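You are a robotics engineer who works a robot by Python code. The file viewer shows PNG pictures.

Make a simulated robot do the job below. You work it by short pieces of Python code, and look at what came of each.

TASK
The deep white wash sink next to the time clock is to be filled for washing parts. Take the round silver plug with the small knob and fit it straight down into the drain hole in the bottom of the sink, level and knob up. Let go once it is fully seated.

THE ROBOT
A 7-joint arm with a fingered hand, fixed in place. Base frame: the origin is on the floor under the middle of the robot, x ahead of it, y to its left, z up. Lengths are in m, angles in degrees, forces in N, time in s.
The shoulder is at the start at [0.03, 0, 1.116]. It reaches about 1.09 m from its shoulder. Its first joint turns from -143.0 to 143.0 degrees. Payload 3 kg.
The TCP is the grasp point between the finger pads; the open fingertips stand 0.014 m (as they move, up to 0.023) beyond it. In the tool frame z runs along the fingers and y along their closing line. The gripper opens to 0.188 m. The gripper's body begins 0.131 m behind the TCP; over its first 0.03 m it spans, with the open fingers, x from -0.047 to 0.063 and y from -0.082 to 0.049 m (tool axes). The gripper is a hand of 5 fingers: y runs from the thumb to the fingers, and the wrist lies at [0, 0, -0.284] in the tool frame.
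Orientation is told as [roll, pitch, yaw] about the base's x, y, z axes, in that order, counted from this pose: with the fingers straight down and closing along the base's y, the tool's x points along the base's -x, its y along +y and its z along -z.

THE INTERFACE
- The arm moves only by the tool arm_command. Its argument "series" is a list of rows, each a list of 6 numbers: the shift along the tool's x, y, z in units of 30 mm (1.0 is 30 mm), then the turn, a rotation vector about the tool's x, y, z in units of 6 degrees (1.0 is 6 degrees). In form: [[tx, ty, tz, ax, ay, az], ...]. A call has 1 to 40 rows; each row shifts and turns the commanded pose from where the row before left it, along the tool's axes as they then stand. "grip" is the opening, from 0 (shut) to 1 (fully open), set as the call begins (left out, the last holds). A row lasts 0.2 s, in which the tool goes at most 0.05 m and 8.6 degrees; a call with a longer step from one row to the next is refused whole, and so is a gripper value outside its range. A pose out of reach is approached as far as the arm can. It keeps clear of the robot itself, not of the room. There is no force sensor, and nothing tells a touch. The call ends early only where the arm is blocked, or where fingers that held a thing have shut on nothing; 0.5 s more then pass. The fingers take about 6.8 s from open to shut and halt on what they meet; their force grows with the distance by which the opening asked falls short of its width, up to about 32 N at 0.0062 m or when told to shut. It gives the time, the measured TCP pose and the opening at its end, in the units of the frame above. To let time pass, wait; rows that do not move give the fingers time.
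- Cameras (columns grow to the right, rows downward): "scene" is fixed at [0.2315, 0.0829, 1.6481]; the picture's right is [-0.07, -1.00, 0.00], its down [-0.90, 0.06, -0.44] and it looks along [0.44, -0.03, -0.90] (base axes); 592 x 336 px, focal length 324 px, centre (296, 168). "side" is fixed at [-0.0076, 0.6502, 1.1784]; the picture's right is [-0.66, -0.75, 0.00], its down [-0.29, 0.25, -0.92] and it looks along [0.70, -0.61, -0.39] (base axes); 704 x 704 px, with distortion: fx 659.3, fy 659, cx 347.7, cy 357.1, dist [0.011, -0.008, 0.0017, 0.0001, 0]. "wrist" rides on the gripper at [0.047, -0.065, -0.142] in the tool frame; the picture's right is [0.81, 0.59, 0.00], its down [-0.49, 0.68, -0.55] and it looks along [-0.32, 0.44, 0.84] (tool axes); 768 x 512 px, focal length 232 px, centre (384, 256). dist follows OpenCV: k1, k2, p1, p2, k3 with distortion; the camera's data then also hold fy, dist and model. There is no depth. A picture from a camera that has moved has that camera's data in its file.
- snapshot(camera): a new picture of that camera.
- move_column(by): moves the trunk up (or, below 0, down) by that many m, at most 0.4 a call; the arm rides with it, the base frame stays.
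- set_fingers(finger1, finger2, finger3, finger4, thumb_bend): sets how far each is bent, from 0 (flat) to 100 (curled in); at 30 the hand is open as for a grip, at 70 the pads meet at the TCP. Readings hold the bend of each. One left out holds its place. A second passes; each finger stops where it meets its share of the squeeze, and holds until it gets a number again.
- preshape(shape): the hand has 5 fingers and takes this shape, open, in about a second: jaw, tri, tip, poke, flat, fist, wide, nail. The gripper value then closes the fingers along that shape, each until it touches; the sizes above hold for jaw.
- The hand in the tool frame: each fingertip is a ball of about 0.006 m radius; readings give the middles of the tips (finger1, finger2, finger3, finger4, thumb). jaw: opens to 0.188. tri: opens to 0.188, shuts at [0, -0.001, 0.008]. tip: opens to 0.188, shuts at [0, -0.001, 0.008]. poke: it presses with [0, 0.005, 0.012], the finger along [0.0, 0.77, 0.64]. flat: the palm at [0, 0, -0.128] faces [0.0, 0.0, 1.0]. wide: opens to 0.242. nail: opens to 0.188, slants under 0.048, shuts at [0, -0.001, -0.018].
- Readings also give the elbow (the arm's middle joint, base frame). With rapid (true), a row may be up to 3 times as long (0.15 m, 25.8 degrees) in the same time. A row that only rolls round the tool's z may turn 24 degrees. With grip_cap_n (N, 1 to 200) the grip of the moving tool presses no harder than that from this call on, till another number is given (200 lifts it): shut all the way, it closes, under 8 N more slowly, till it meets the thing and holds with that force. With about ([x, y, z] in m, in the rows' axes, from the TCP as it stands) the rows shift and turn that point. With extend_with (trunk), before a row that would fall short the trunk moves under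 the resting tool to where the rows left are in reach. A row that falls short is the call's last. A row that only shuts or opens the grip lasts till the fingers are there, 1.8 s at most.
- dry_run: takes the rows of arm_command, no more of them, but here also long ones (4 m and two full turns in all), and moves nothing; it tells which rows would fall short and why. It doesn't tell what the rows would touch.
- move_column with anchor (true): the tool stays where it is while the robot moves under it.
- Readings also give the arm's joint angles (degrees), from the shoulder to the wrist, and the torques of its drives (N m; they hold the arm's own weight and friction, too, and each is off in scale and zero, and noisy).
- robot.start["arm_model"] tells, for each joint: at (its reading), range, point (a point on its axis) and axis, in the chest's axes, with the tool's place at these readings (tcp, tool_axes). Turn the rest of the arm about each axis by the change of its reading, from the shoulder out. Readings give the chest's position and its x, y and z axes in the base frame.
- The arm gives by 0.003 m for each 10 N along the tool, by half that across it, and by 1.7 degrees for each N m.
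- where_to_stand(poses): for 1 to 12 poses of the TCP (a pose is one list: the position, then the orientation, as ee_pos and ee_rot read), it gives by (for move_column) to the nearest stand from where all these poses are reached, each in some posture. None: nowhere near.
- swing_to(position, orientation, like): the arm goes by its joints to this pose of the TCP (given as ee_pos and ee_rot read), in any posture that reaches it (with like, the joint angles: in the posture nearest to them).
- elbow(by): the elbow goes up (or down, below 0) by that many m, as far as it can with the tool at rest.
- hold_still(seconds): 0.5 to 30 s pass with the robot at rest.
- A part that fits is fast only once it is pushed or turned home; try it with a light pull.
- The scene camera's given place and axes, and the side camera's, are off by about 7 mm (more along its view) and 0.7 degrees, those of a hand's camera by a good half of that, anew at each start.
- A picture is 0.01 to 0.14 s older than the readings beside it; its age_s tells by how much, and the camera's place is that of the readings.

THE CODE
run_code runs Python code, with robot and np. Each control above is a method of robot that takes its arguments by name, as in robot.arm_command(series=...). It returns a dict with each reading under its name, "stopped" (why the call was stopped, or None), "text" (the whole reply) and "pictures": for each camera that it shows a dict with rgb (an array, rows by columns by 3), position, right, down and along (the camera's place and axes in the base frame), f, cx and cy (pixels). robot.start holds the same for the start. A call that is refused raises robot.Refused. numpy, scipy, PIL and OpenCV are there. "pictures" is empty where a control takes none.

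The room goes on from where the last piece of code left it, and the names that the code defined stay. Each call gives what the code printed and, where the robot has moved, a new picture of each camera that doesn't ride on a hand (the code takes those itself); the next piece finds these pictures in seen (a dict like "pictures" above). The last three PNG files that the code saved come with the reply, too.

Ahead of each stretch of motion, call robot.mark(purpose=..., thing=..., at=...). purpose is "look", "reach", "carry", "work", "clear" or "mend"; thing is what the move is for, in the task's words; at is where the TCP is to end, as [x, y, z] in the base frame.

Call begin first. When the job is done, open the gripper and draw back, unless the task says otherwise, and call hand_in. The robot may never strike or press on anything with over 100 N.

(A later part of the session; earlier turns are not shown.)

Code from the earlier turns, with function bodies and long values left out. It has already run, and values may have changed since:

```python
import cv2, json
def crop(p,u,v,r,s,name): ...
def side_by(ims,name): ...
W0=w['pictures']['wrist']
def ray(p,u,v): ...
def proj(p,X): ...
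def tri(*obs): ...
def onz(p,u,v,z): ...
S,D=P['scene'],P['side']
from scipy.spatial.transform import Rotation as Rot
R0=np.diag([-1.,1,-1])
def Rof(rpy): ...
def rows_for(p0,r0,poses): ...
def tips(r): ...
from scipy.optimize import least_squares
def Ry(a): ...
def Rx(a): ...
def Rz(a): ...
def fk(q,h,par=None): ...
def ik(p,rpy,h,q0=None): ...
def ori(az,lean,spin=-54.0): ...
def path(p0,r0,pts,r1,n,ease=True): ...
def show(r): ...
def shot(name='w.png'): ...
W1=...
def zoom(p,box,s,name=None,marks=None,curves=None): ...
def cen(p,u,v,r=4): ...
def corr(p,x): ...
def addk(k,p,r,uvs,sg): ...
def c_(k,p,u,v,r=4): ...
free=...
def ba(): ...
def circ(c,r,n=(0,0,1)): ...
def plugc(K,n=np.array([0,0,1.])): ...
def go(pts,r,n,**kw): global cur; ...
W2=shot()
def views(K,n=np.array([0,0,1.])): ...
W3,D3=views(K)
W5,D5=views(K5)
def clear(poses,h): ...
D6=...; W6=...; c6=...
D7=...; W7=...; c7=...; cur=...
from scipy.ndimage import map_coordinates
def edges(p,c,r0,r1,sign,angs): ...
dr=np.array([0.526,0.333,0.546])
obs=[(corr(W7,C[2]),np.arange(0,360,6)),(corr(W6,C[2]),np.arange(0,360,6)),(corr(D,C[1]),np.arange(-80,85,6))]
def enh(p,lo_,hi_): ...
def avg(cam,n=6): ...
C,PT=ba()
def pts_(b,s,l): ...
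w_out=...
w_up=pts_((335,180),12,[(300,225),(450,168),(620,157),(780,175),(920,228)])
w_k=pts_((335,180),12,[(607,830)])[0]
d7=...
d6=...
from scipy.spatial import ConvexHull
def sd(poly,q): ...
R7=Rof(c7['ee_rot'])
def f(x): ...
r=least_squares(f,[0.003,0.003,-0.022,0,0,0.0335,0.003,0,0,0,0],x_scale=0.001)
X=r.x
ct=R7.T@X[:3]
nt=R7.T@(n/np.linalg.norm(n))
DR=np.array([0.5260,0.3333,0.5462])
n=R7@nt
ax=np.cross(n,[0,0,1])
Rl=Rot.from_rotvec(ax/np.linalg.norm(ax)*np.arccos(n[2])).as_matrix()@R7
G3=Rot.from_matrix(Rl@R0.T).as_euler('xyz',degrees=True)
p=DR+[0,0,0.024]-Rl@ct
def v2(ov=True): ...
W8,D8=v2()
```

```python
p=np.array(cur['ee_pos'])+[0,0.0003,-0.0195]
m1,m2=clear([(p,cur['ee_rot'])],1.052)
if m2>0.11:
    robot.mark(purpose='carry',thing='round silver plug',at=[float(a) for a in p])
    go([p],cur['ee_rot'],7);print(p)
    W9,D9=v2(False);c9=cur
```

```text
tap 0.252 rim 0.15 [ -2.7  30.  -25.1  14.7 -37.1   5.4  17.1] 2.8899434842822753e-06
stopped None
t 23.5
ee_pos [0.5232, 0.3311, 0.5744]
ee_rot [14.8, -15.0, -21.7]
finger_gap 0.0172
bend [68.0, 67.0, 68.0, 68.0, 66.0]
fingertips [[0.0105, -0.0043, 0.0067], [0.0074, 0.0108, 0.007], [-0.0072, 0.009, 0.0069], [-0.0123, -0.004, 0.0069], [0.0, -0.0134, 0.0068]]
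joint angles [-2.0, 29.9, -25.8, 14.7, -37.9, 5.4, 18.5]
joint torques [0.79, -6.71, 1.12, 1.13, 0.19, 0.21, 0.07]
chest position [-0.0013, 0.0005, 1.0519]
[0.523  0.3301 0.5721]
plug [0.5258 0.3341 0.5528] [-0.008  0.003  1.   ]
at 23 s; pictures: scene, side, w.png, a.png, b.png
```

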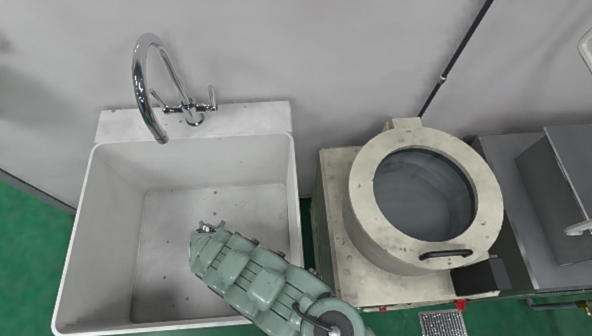

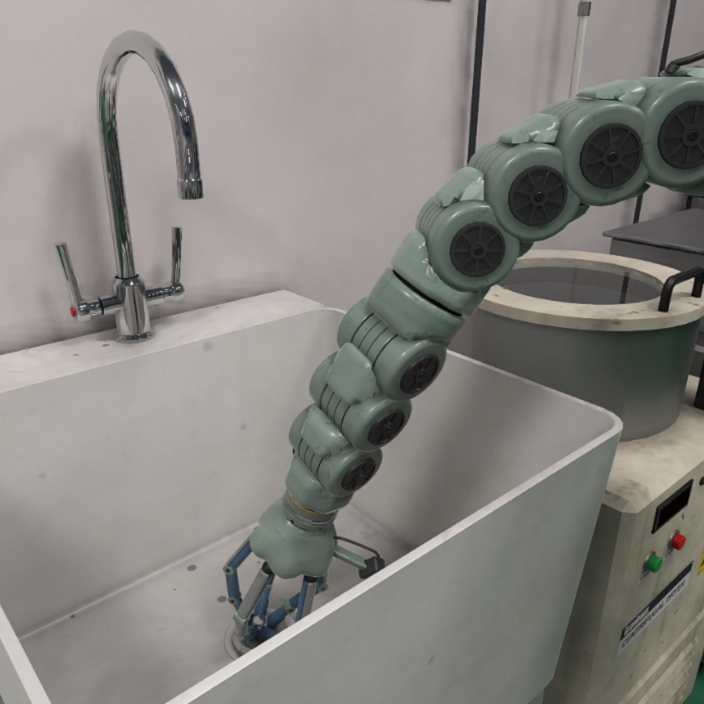

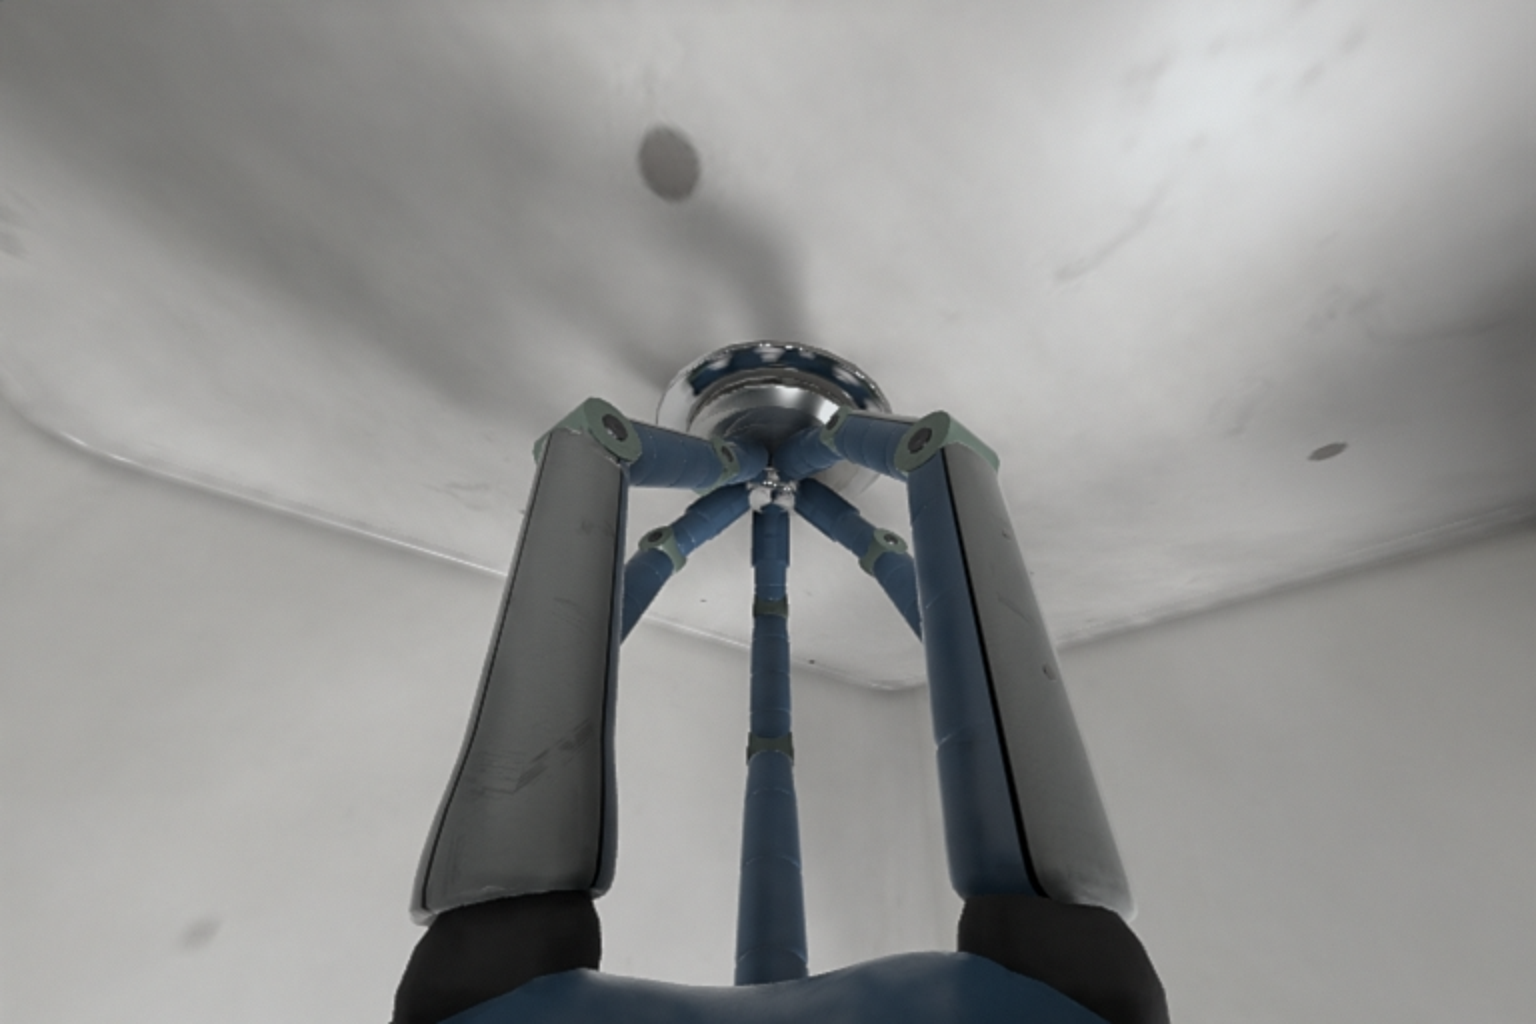

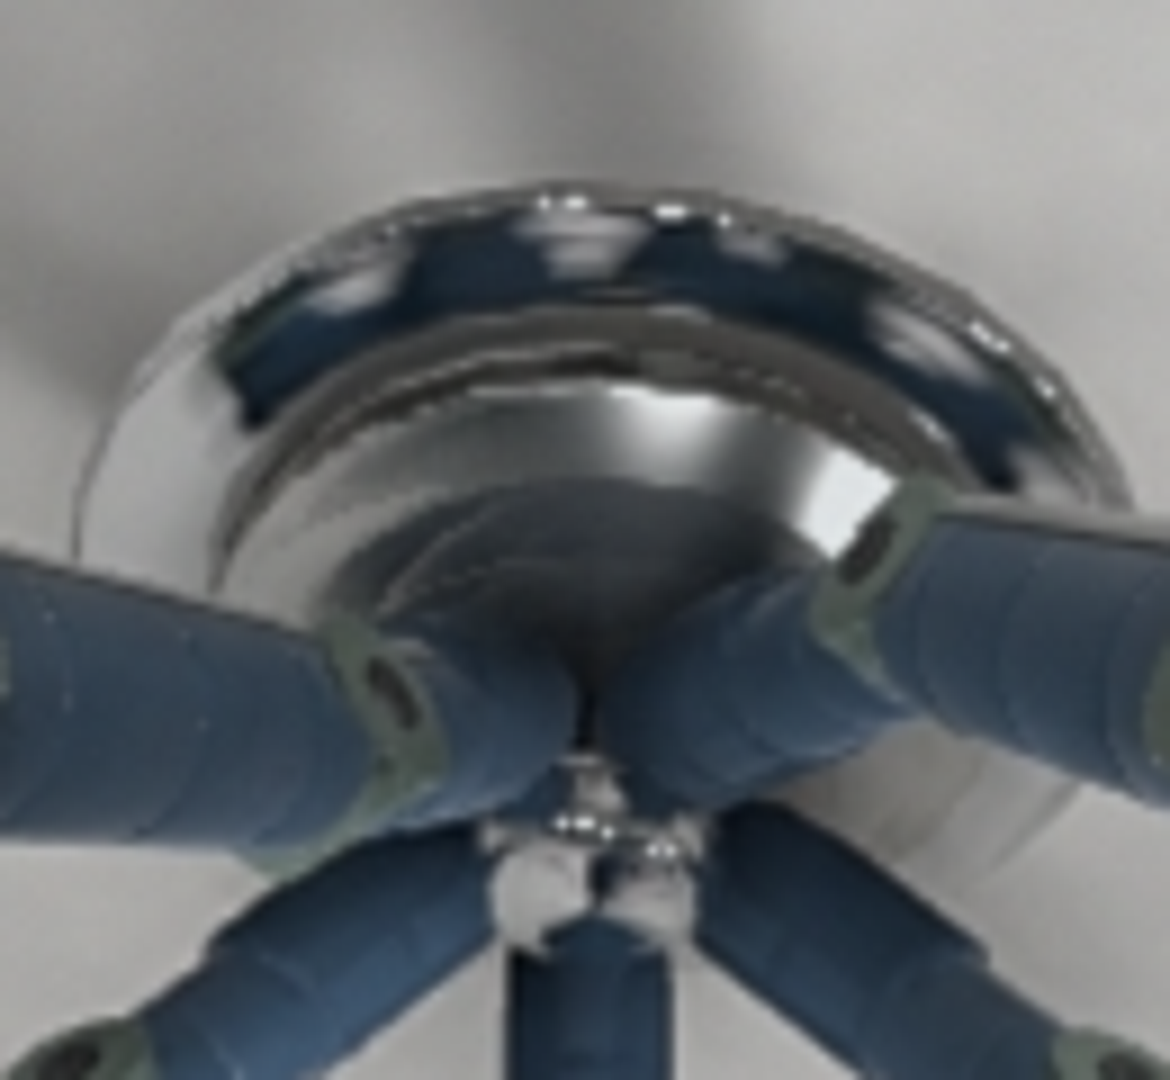

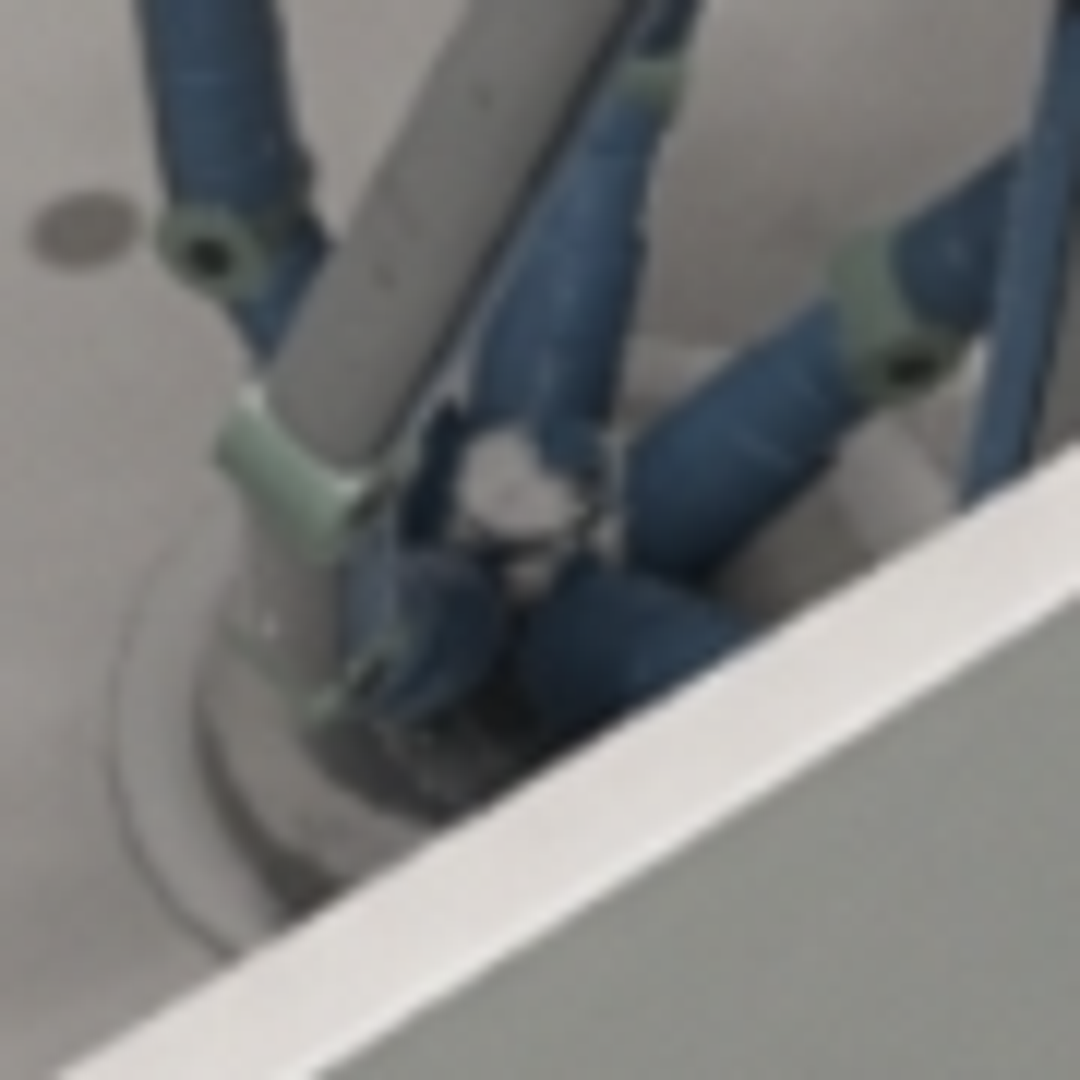

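```python
a=corr(W9,C[2])
fl=pts_((320,150),9,[(74,540),(92,455),(160,335),(300,250),(450,195),(590,180),(750,203),(900,260),(1040,360),(1130,495),(1075,790),(1000,870)])
pu=pts_((320,150),9,[(300,470),(380,420),(480,388),(600,382),(720,395),(830,435),(900,480)])
def fitc(p,q,z,r0):
    Q=np.array([onz(p,*uv,z) for uv in q])[:,:2]
    r=least_squares(lambda x:(np.linalg.norm(Q-x[:2],axis=1)-x[2])*1000,[*DR[:2],r0]);return r.x.round(4),r.fun.std().round(2)
for zz in (0.544,0.545,0.546,0.547): print(zz,fitc(a,fl,zz,0.045))
R=Rof(cur['ee_rot']);cc=cur['ee_pos']+R@ct;nn=R@nt
zoom(a,(320,160,450,265),10,'a.png',None,[proj(a,c) for c in (circ(cc,0.0336,nn),circ(DR,0.045))])
zoom(enh(D,20,190),(215,598,305,668),14,'b.png')
zoom(W2,(335,160,435,240),12,'c.png')
```

```text
0.544 (array([0.5298, 0.3345, 0.0478]), np.float64(0.31))
0.545 (array([0.5289, 0.334 , 0.0474]), np.float64(0.32))
0.546 (array([0.528 , 0.3335, 0.0471]), np.float64(0.32))
0.547 (array([0.5272, 0.3329, 0.0467]), np.float64(0.31))
at 23 s; pictures: a.png, b.png, c.png
```

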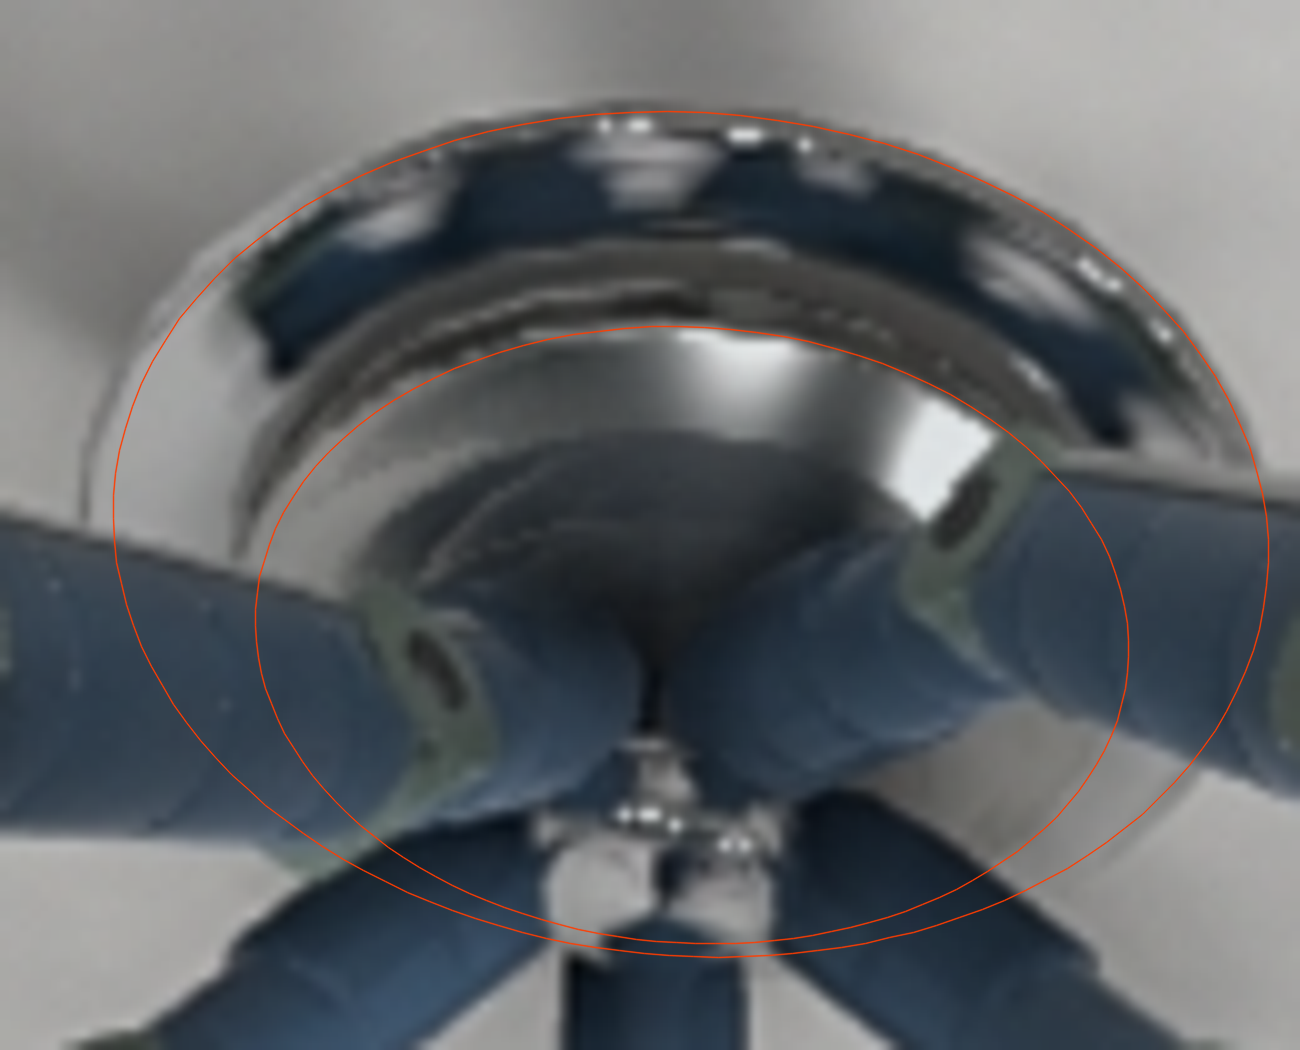

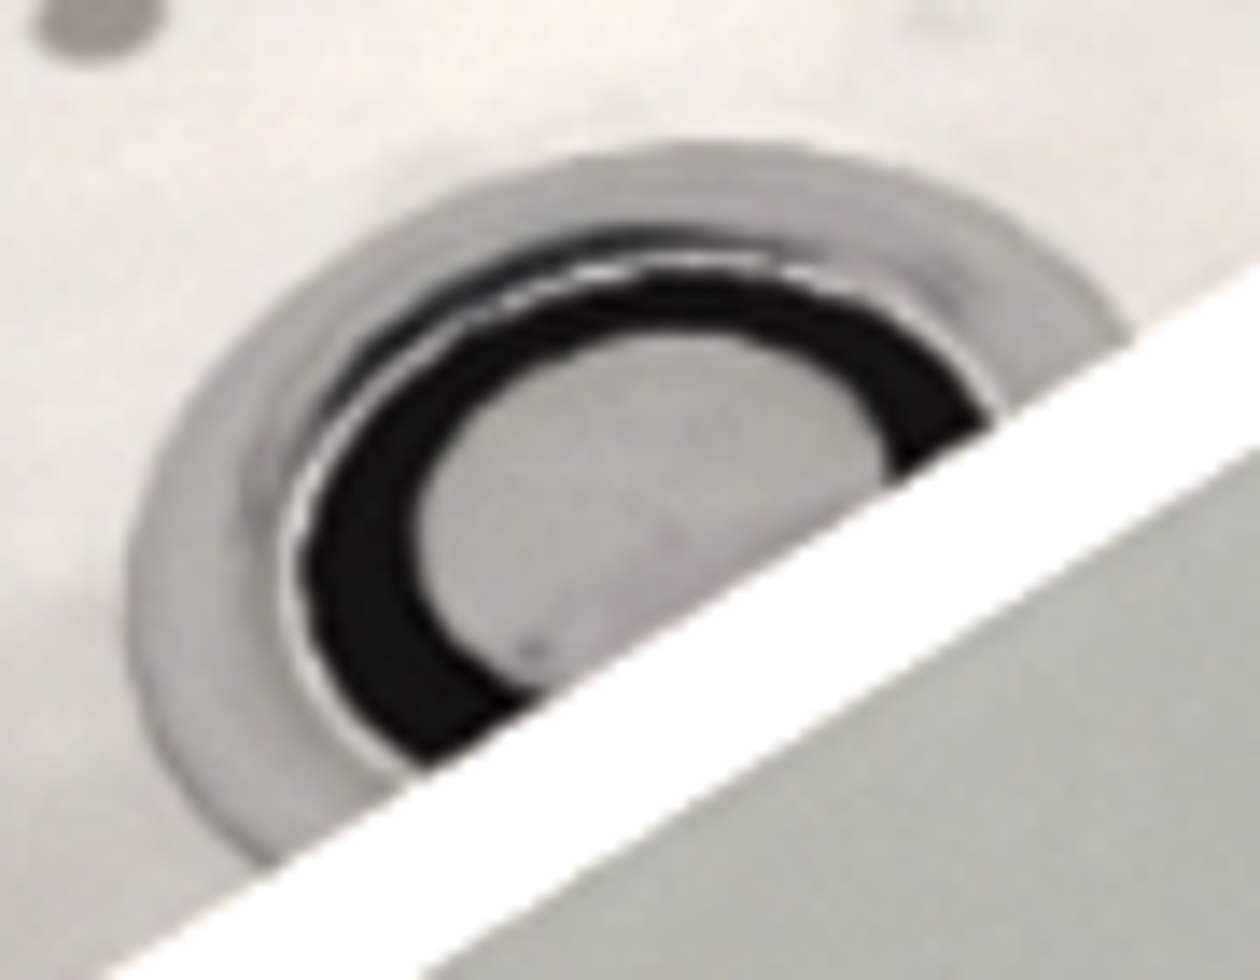

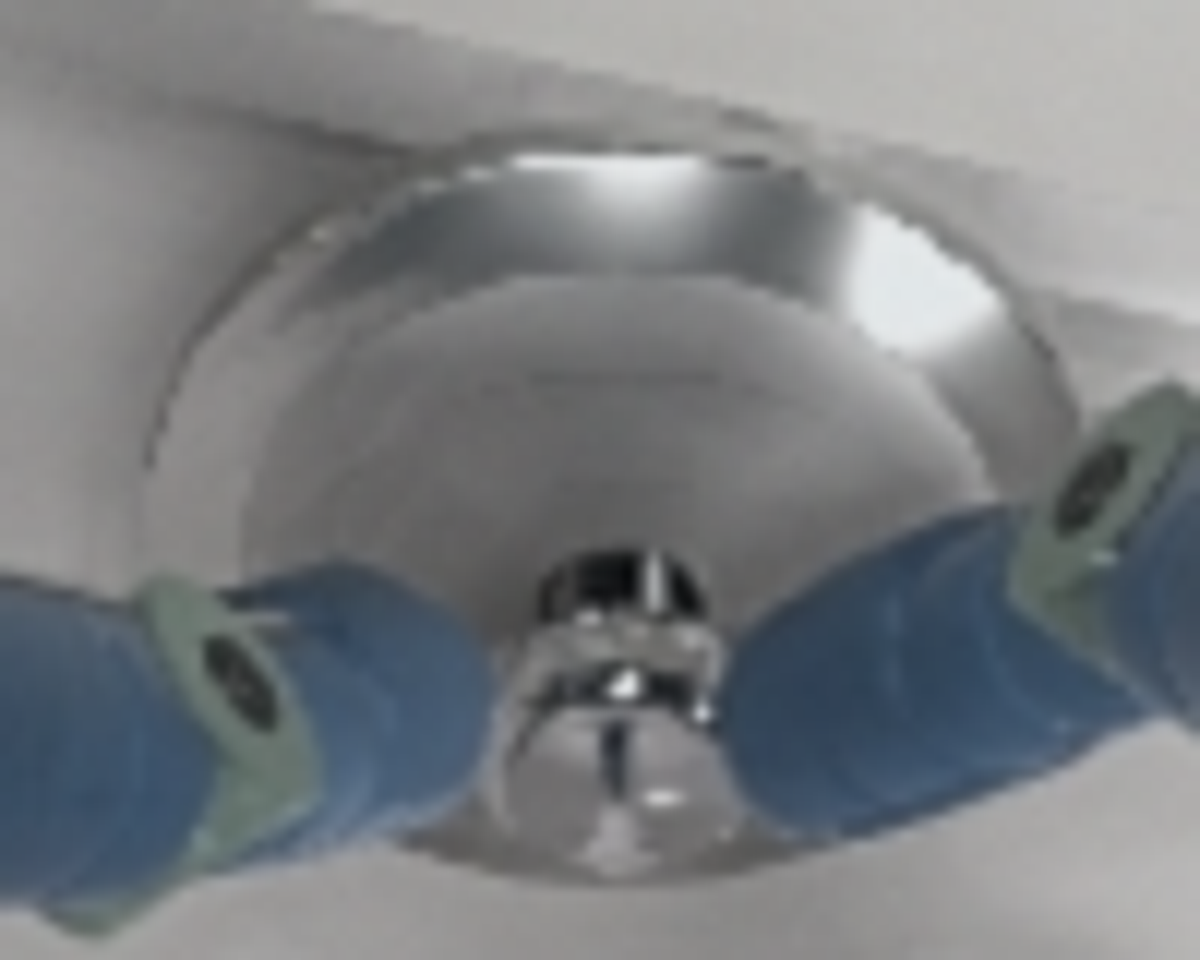

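```python
def gedge(p,c,r0,r1,angs):
    g=cv2.GaussianBlur(np.asarray(p['rgb']).astype(float).mean(2),(0,0),0.5);out=[];rs=np.linspace(r1,r0,101)
    for t in np.radians(angs):
        uv=proj(p,np.array(c)+rs[:,None]*[np.cos(t),np.sin(t),0]);v=map_coordinates(g,[uv[:,1]-.5,uv[:,0]-.5],order=1)
        j=np.where(np.abs(v-np.median(v[:15]))>16)[0]
        if len(j) and j[0]>15: out.append(uv[j[0]])
    return np.array(out)
Ws=[W6,W7,W8,W9]
fle=[gedge(corr(W6,C[2]),DR,0.040,0.054,np.arange(0,360,10)),gedge(corr(W7,C[2]),DR,0.041,0.052,np.r_[55:380:10]),gedge(corr(W8,C[2]),DR,0.041,0.052,np.r_[135:300:8]),np.r_[gedge(corr(W9,C[2]),DR,0.041,0.052,np.r_[150:285:10]),fl[-2:]]]
stn={'s5':[(0,cen(W6,364,11.5,11)),(1,cen(W7,354,34.5,17)),(2,cen(W8,343,73,22)),(3,cen(W9,334,81.5,23))],
's6':[(0,cen(W6,517,89.3,7)),(1,cen(W7,565.5,135.3,8)),(2,cen(W8,646.5,209.5,12)),(3,cen(W9,664,225.7,13))],
's2':[(0,cen(W6,341,178.5,6))],'s3':[(0,cen(W6,360,145.5,6))],
's9':[(1,cen(W7,401.5,269,3)),(2,cen(W8,406.3,321.7,3)),(3,cen(W9,405.5,331,3))]}
del stn['s2'],stn['s3']
X0=[tri(*[(corr(Ws[i],C[2]),*uv) for i,uv in o])[0] for o in stn.values()];print(X0)
def f(x):
    cams=[corr(corr(W,C[2]+x[4:10]),x[10+6*i:16+6*i]) for i,W in enumerate(Ws)]
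    out=[x[4:10]/np.array([.001,.001,.002,.003,.003,.003]),(x[10:34].reshape(4,6)/np.array([.0006]*3+[.003]*3)).ravel()]
    for p,e in zip(cams,fle): out.append(sd(proj(p,circ(x[:3],x[3])),e)/0.6)
    for Y,o in zip(x[34:].reshape(-1,3),stn.values()):
        for i,uv in o: out.append((proj(cams[i],Y)-uv)/0.6)
    return np.concatenate(out)
r=least_squares(f,np.r_[DR,0.045,np.zeros(30),np.ravel(X0)],x_scale=0.001,loss='soft_l1');x=r.x
print(x[:4].round(4),x[4:10].round(4),x[10:34].reshape(4,6).round(4),x[34:].reshape(-1,3).round(4),r.fun.std(),sep='\n')
a9=corr(corr(W9,C[2]+x[4:10]),x[28:34])
sil=pts_((320,160),10,[(250,565),(268,515),(1085,760),(1040,830),(1015,855)])
kn=pts_((320,160),10,[(660,895)])[0]
def g(y):
    n=np.array([0,0,1.]);up=proj(a9,circ(y[:3],0.0336,n))
    return np.r_[sd(up,pu)/0.4,sd(up,sil)/0.7,(proj(a9,y[:3]+0.022*n)-kn)/0.8]
r=least_squares(g,cc,x_scale=0.001);print(r.x.round(4),r.fun.round(1),np.sqrt(np.diag(np.linalg.inv(r.jac.T@r.jac))).round(4))
```

```text
[array([0.4634, 0.2603, 0.5531]), array([0.407 , 0.4879, 0.5499]), array([0.7063, 0.4932, 0.5498])]
[0.5245 0.3325 0.5489 0.0458]
[ 0.     -0.      0.     -0.0001  0.0009  0.0012]
[[ 0.0001  0.      0.0001 -0.0012  0.0007  0.0001]
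 [-0.0001 -0.0001 -0.0003  0.0009 -0.0001 -0.0005]
 [-0.0002  0.0001 -0.0002 -0.0003  0.0004  0.0009]
 [ 0.0002 -0.      0.0003  0.0004 -0.0001  0.0006]]
[[0.4633 0.2607 0.5531]
 [0.4068 0.4889 0.5498]
 [0.705  0.4925 0.5504]]
0.9848804535992867
[0.5253 0.333  0.5535] [ 0.8  0.7  0.5 -0.8 -0.2 -0.2 -0.3 -0.8 -0.7 -0.5  0.7  1.1 -0.3  0.9] [0.0005 0.0004 0.0008]
at 23 s; pictures: none, as the robot has not moved
```

```python
p=np.array(cur['ee_pos'])+[-0.0007,-0.0002,-0.003]
robot.mark(purpose='work',thing='round silver plug',at=[float(a) for a in p])
go([p],cur['ee_rot'],4)
W10,D10=v2(False);c10=cur
```

```text
stopped None
t 24.8
ee_pos [0.5229, 0.3309, 0.574]
ee_rot [14.9, -15.1, -21.6]
finger_gap 0.0177
bend [68.0, 67.0, 68.0, 68.0, 66.0]
fingertips [[0.011, -0.0047, 0.006], [0.0074, 0.0108, 0.007], [-0.0069, 0.0102, 0.0064], [-0.0123, -0.004, 0.0069], [-0.0003, -0.0116, 0.0056]]
joint angles [-1.5, 30.0, -26.1, 14.7, -38.9, 5.5, 19.4]
joint torques [1.45, 9.25, 0.49, 14.6, 0.55, 2.76, 0.11]
chest position [-0.0016, 0.0003, 1.0519]
plug [0.5256 0.3339 0.5525] [-0.01   0.002  1.   ]
at 25 s; pictures: scene, side, w.png, a.png, b.png
```

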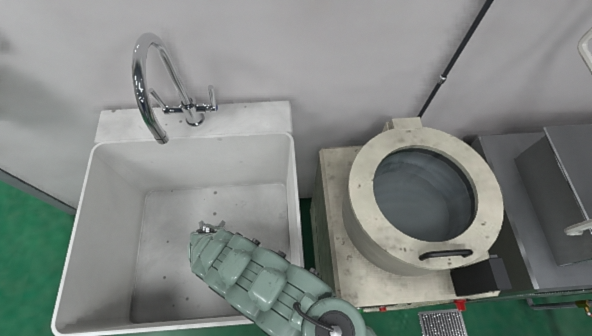

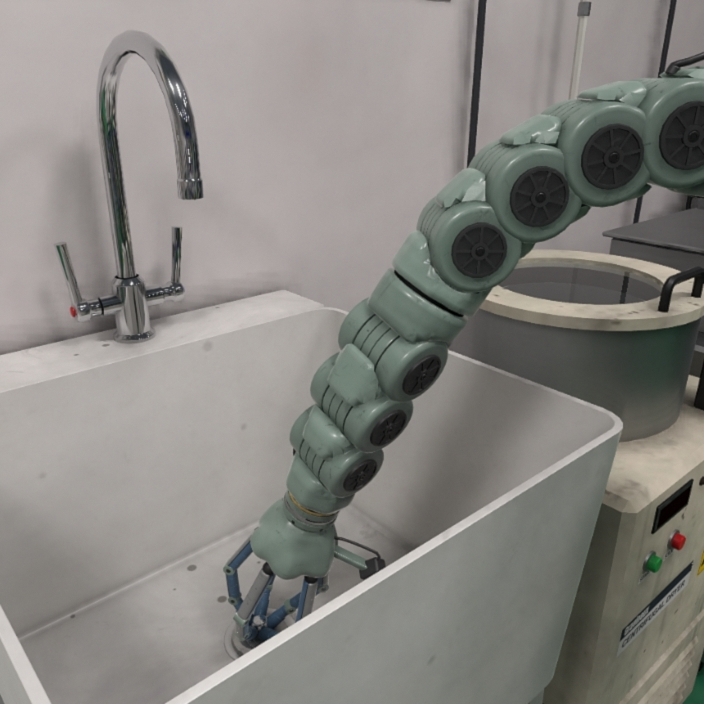

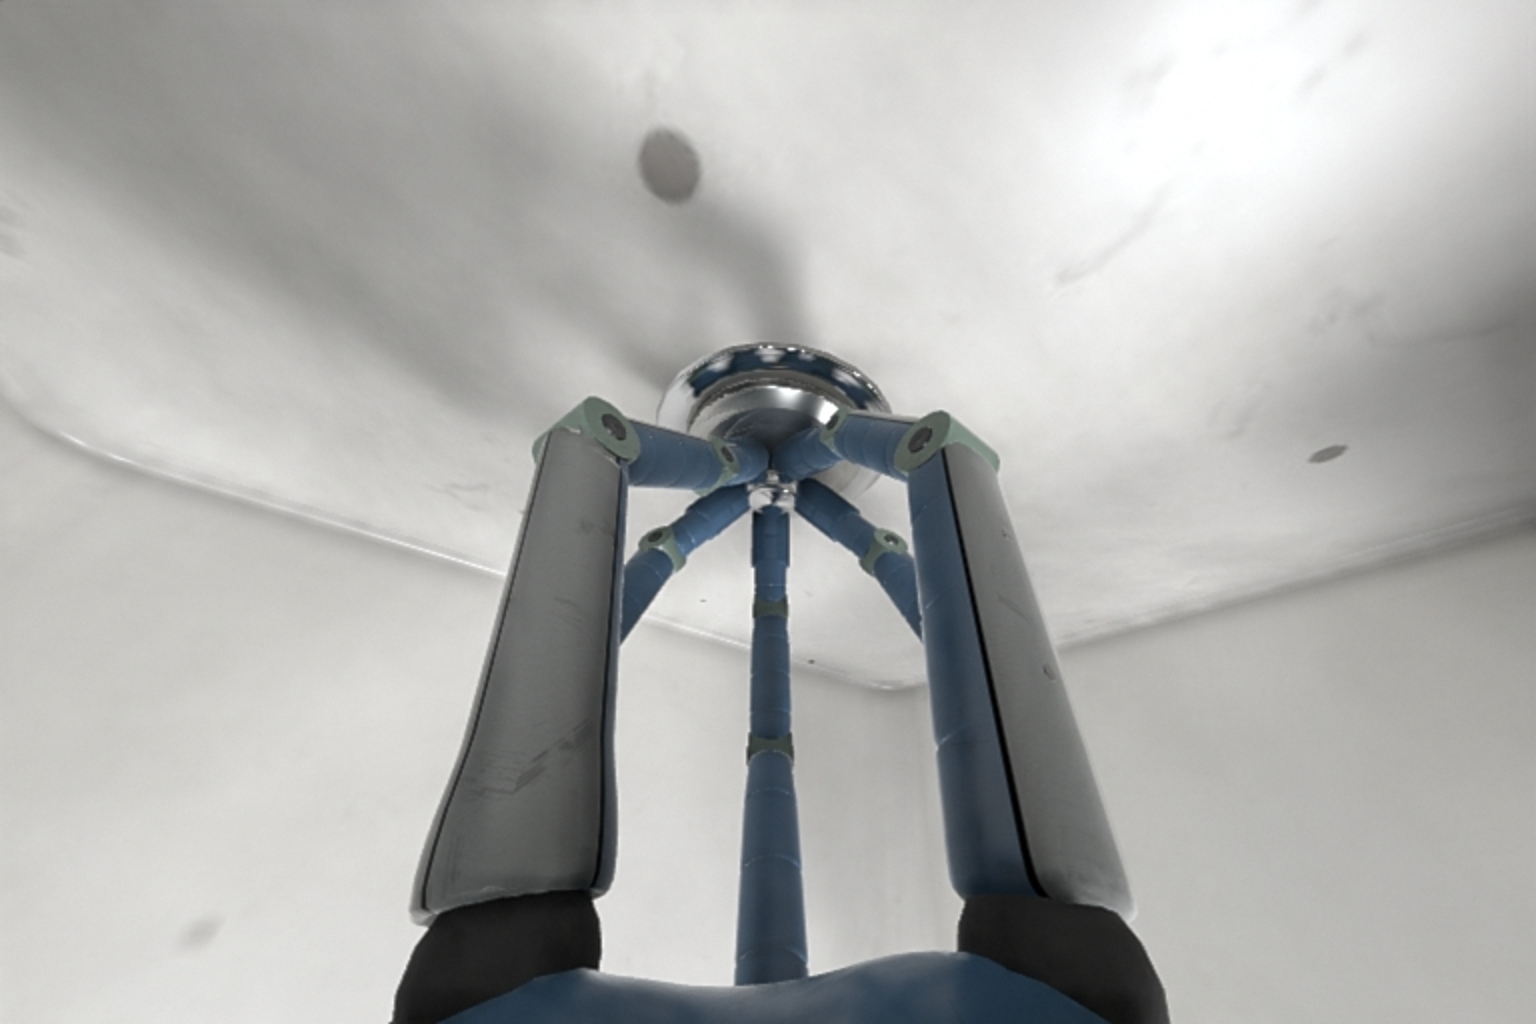

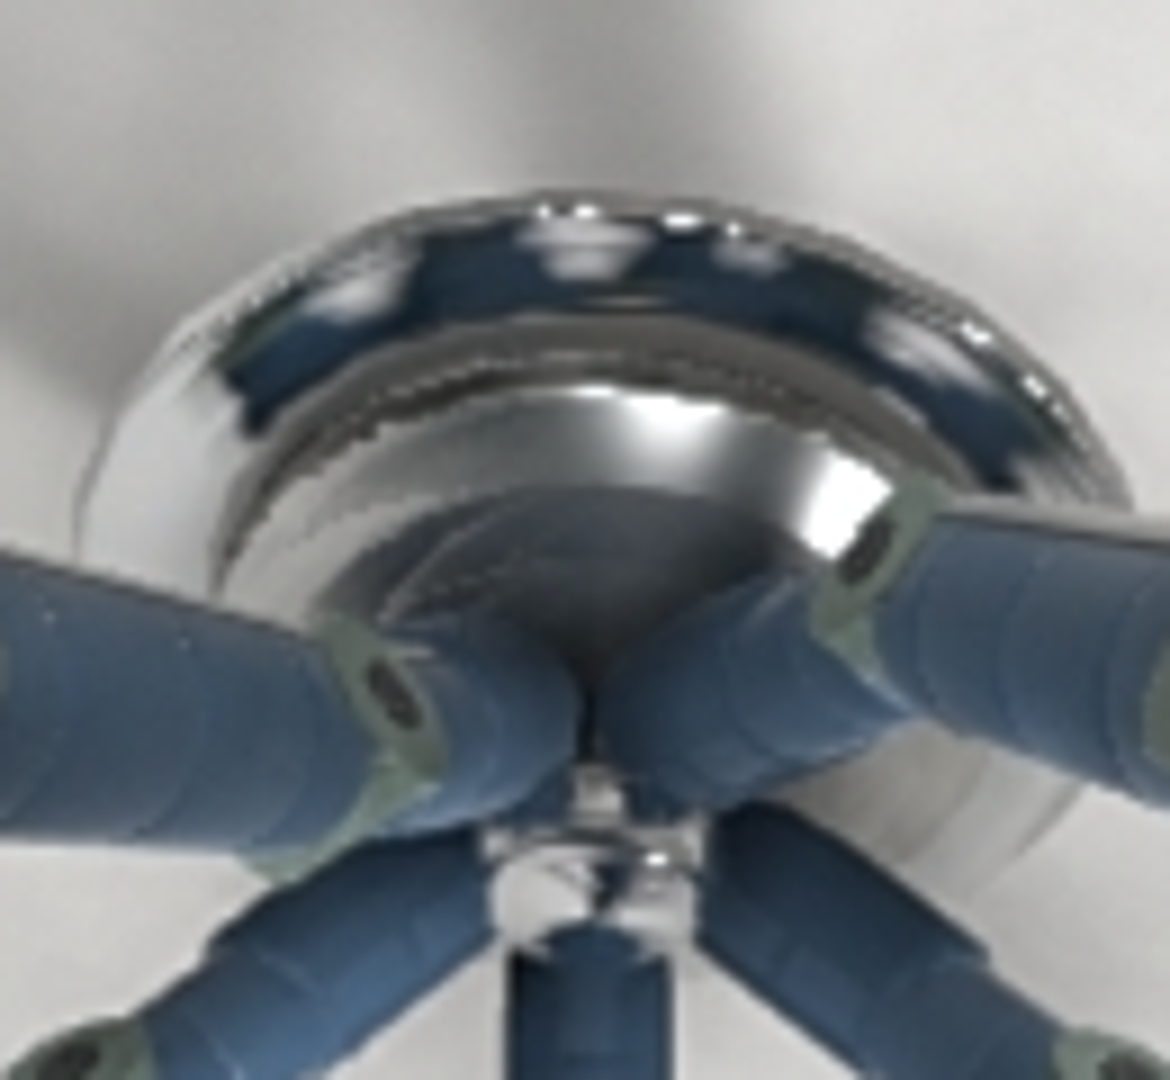

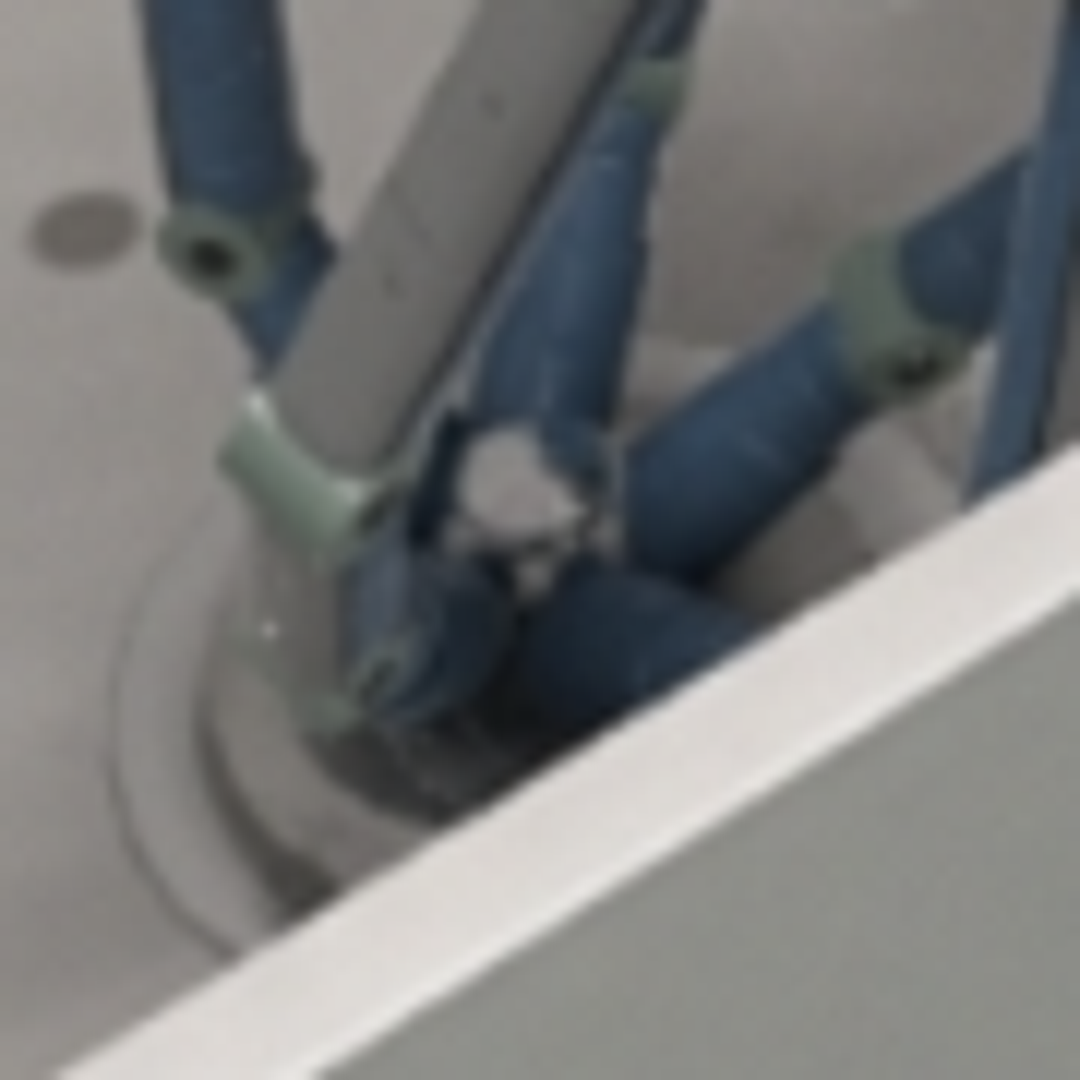

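```python
cams=[corr(corr(W,C[2]+x[4:10]),x[10+6*i:16+6*i]) for i,W in enumerate(Ws)]
FC=x[:3].copy()
for nm,(r0,r1,sg,dz) in {'dark outer':(0.026,0.035,1,0),'centre disc':(0.016,0.025,-1,0.003)}.items():
    for i,an in ((0,np.arange(0,360,6)),(1,np.arange(0,360,6))):
        p=cams[i];e=edges(p,FC+[0,0,dz],r0,r1,sg,an)
        r=least_squares(lambda y:sd(proj(p,circ([FC[0],FC[1],y[0]],y[1])),e),[0.549,0.03],x_scale=0.001,loss='soft_l1');print(nm,i,r.x.round(4),r.fun.std().round(2))
ws=[corr(W,C[2]) for W in (W0,W1,W2,W3)]
print('ledge',tri((ws[0],*cen(W0,395.2,322.2,2)),(ws[1],*cen(W1,371.1,236,3)),(ws[3],*cen(W3,366.2,263.2,4))))
print('ledge2',tri((ws[2],*cen(W2,539.5,253.7,6)),(ws[3],*cen(W3,552,269,7)),(corr(D,C[1]),*cen(D,105,344,3)),(corr(S,C[0]),*cen(S,180.7,121.7,2))))
print('knob',tri(*[(corr(p,C[2]),*uv) for k,p,uv in free['knob'] if k==2]))
zoom(enh(D5,50,150),(212,268,276,306),18,'a.png')
zoom(W7,(338,92,432,186),12,'b.png')
```

```text
dark outer 0 [0.5487 0.0297] 0.12
dark outer 1 [0.5492 0.0298] 0.15
centre disc 0 [0.5524 0.0203] 0.5
centre disc 1 [0.5524 0.0205] 0.27
ledge (array([0.831 , 0.187 , 0.8591]), [0.0002, 0.0009, 0.001])
ledge2 (array([0.7918, 0.3726, 0.8585]), [0.0005, 0.0013, 0.0014, 0.001])
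knob (array([0.7664, 0.19  , 0.8838]), [0.0011, 0.002, 0.0009, 0.0004])
at 25 s; pictures: a.png, b.png
```

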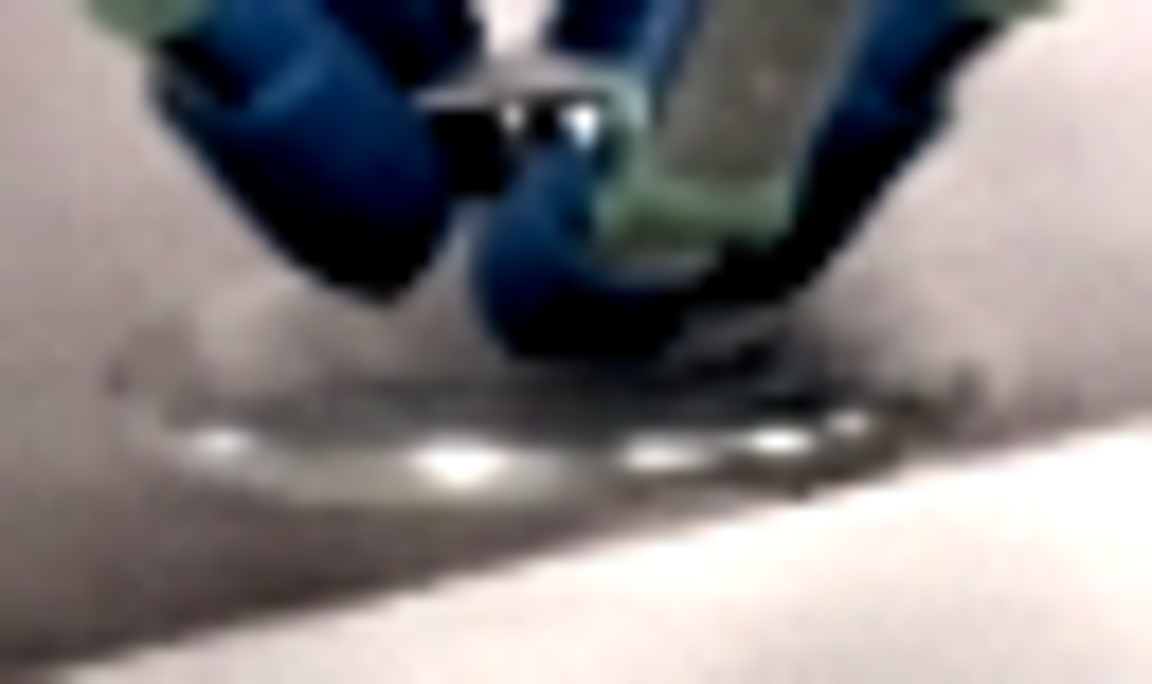

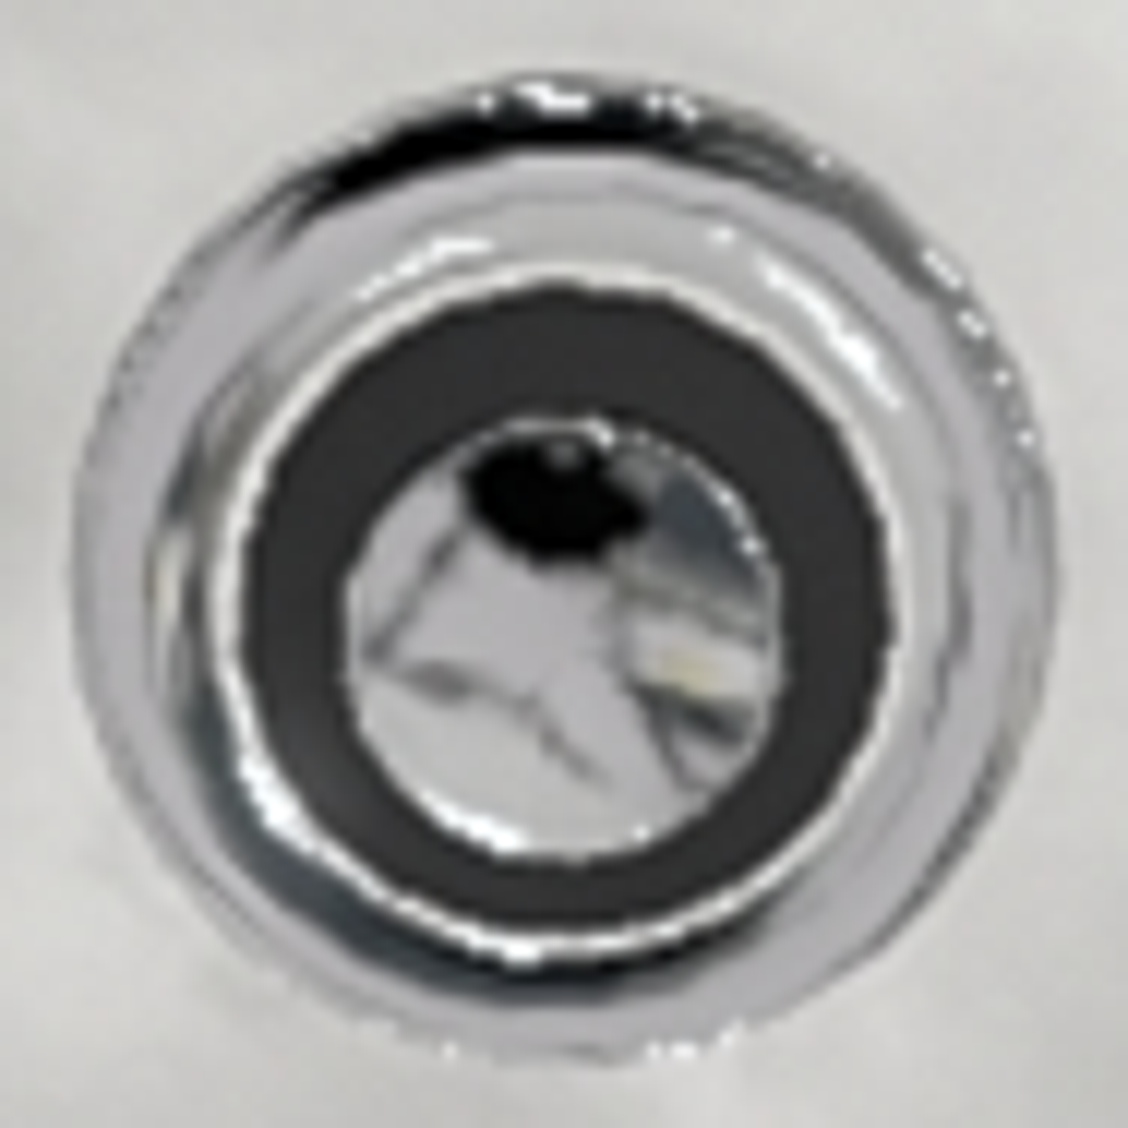

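```python
p=np.array(cur['ee_pos'])+[0,0,0.0074]
robot.mark(purpose='work',thing='round silver plug',at=[0.5225,0.3302,0.5765])
go([p],cur['ee_rot'],4)
W11,D11=v2(False);c11=cur
```

```text
stopped None
t 26.2
ee_pos [0.5224, 0.3295, 0.5759]
ee_rot [14.8, -15.1, -21.5]
finger_gap 0.0178
bend [68.0, 67.0, 68.0, 68.0, 66.0]
fingertips [[0.0112, -0.0039, 0.0075], [0.0074, 0.0108, 0.007], [-0.0069, 0.0102, 0.0064], [-0.0105, -0.0036, 0.0062], [0.0004, -0.0131, 0.0057]]
joint angles [-2.4, 29.6, -25.7, 14.9, -36.8, 5.3, 17.9]
joint torques [1.86, -12.46, 1.75, -2.71, -0.12, -0.13, 0.12]
chest position [-0.0011, 0.0006, 1.0518]
plug [0.525  0.3325 0.5543] [-0.01   0.004  1.   ]
at 26 s; pictures: scene, side, w.png, a.png, b.png
```

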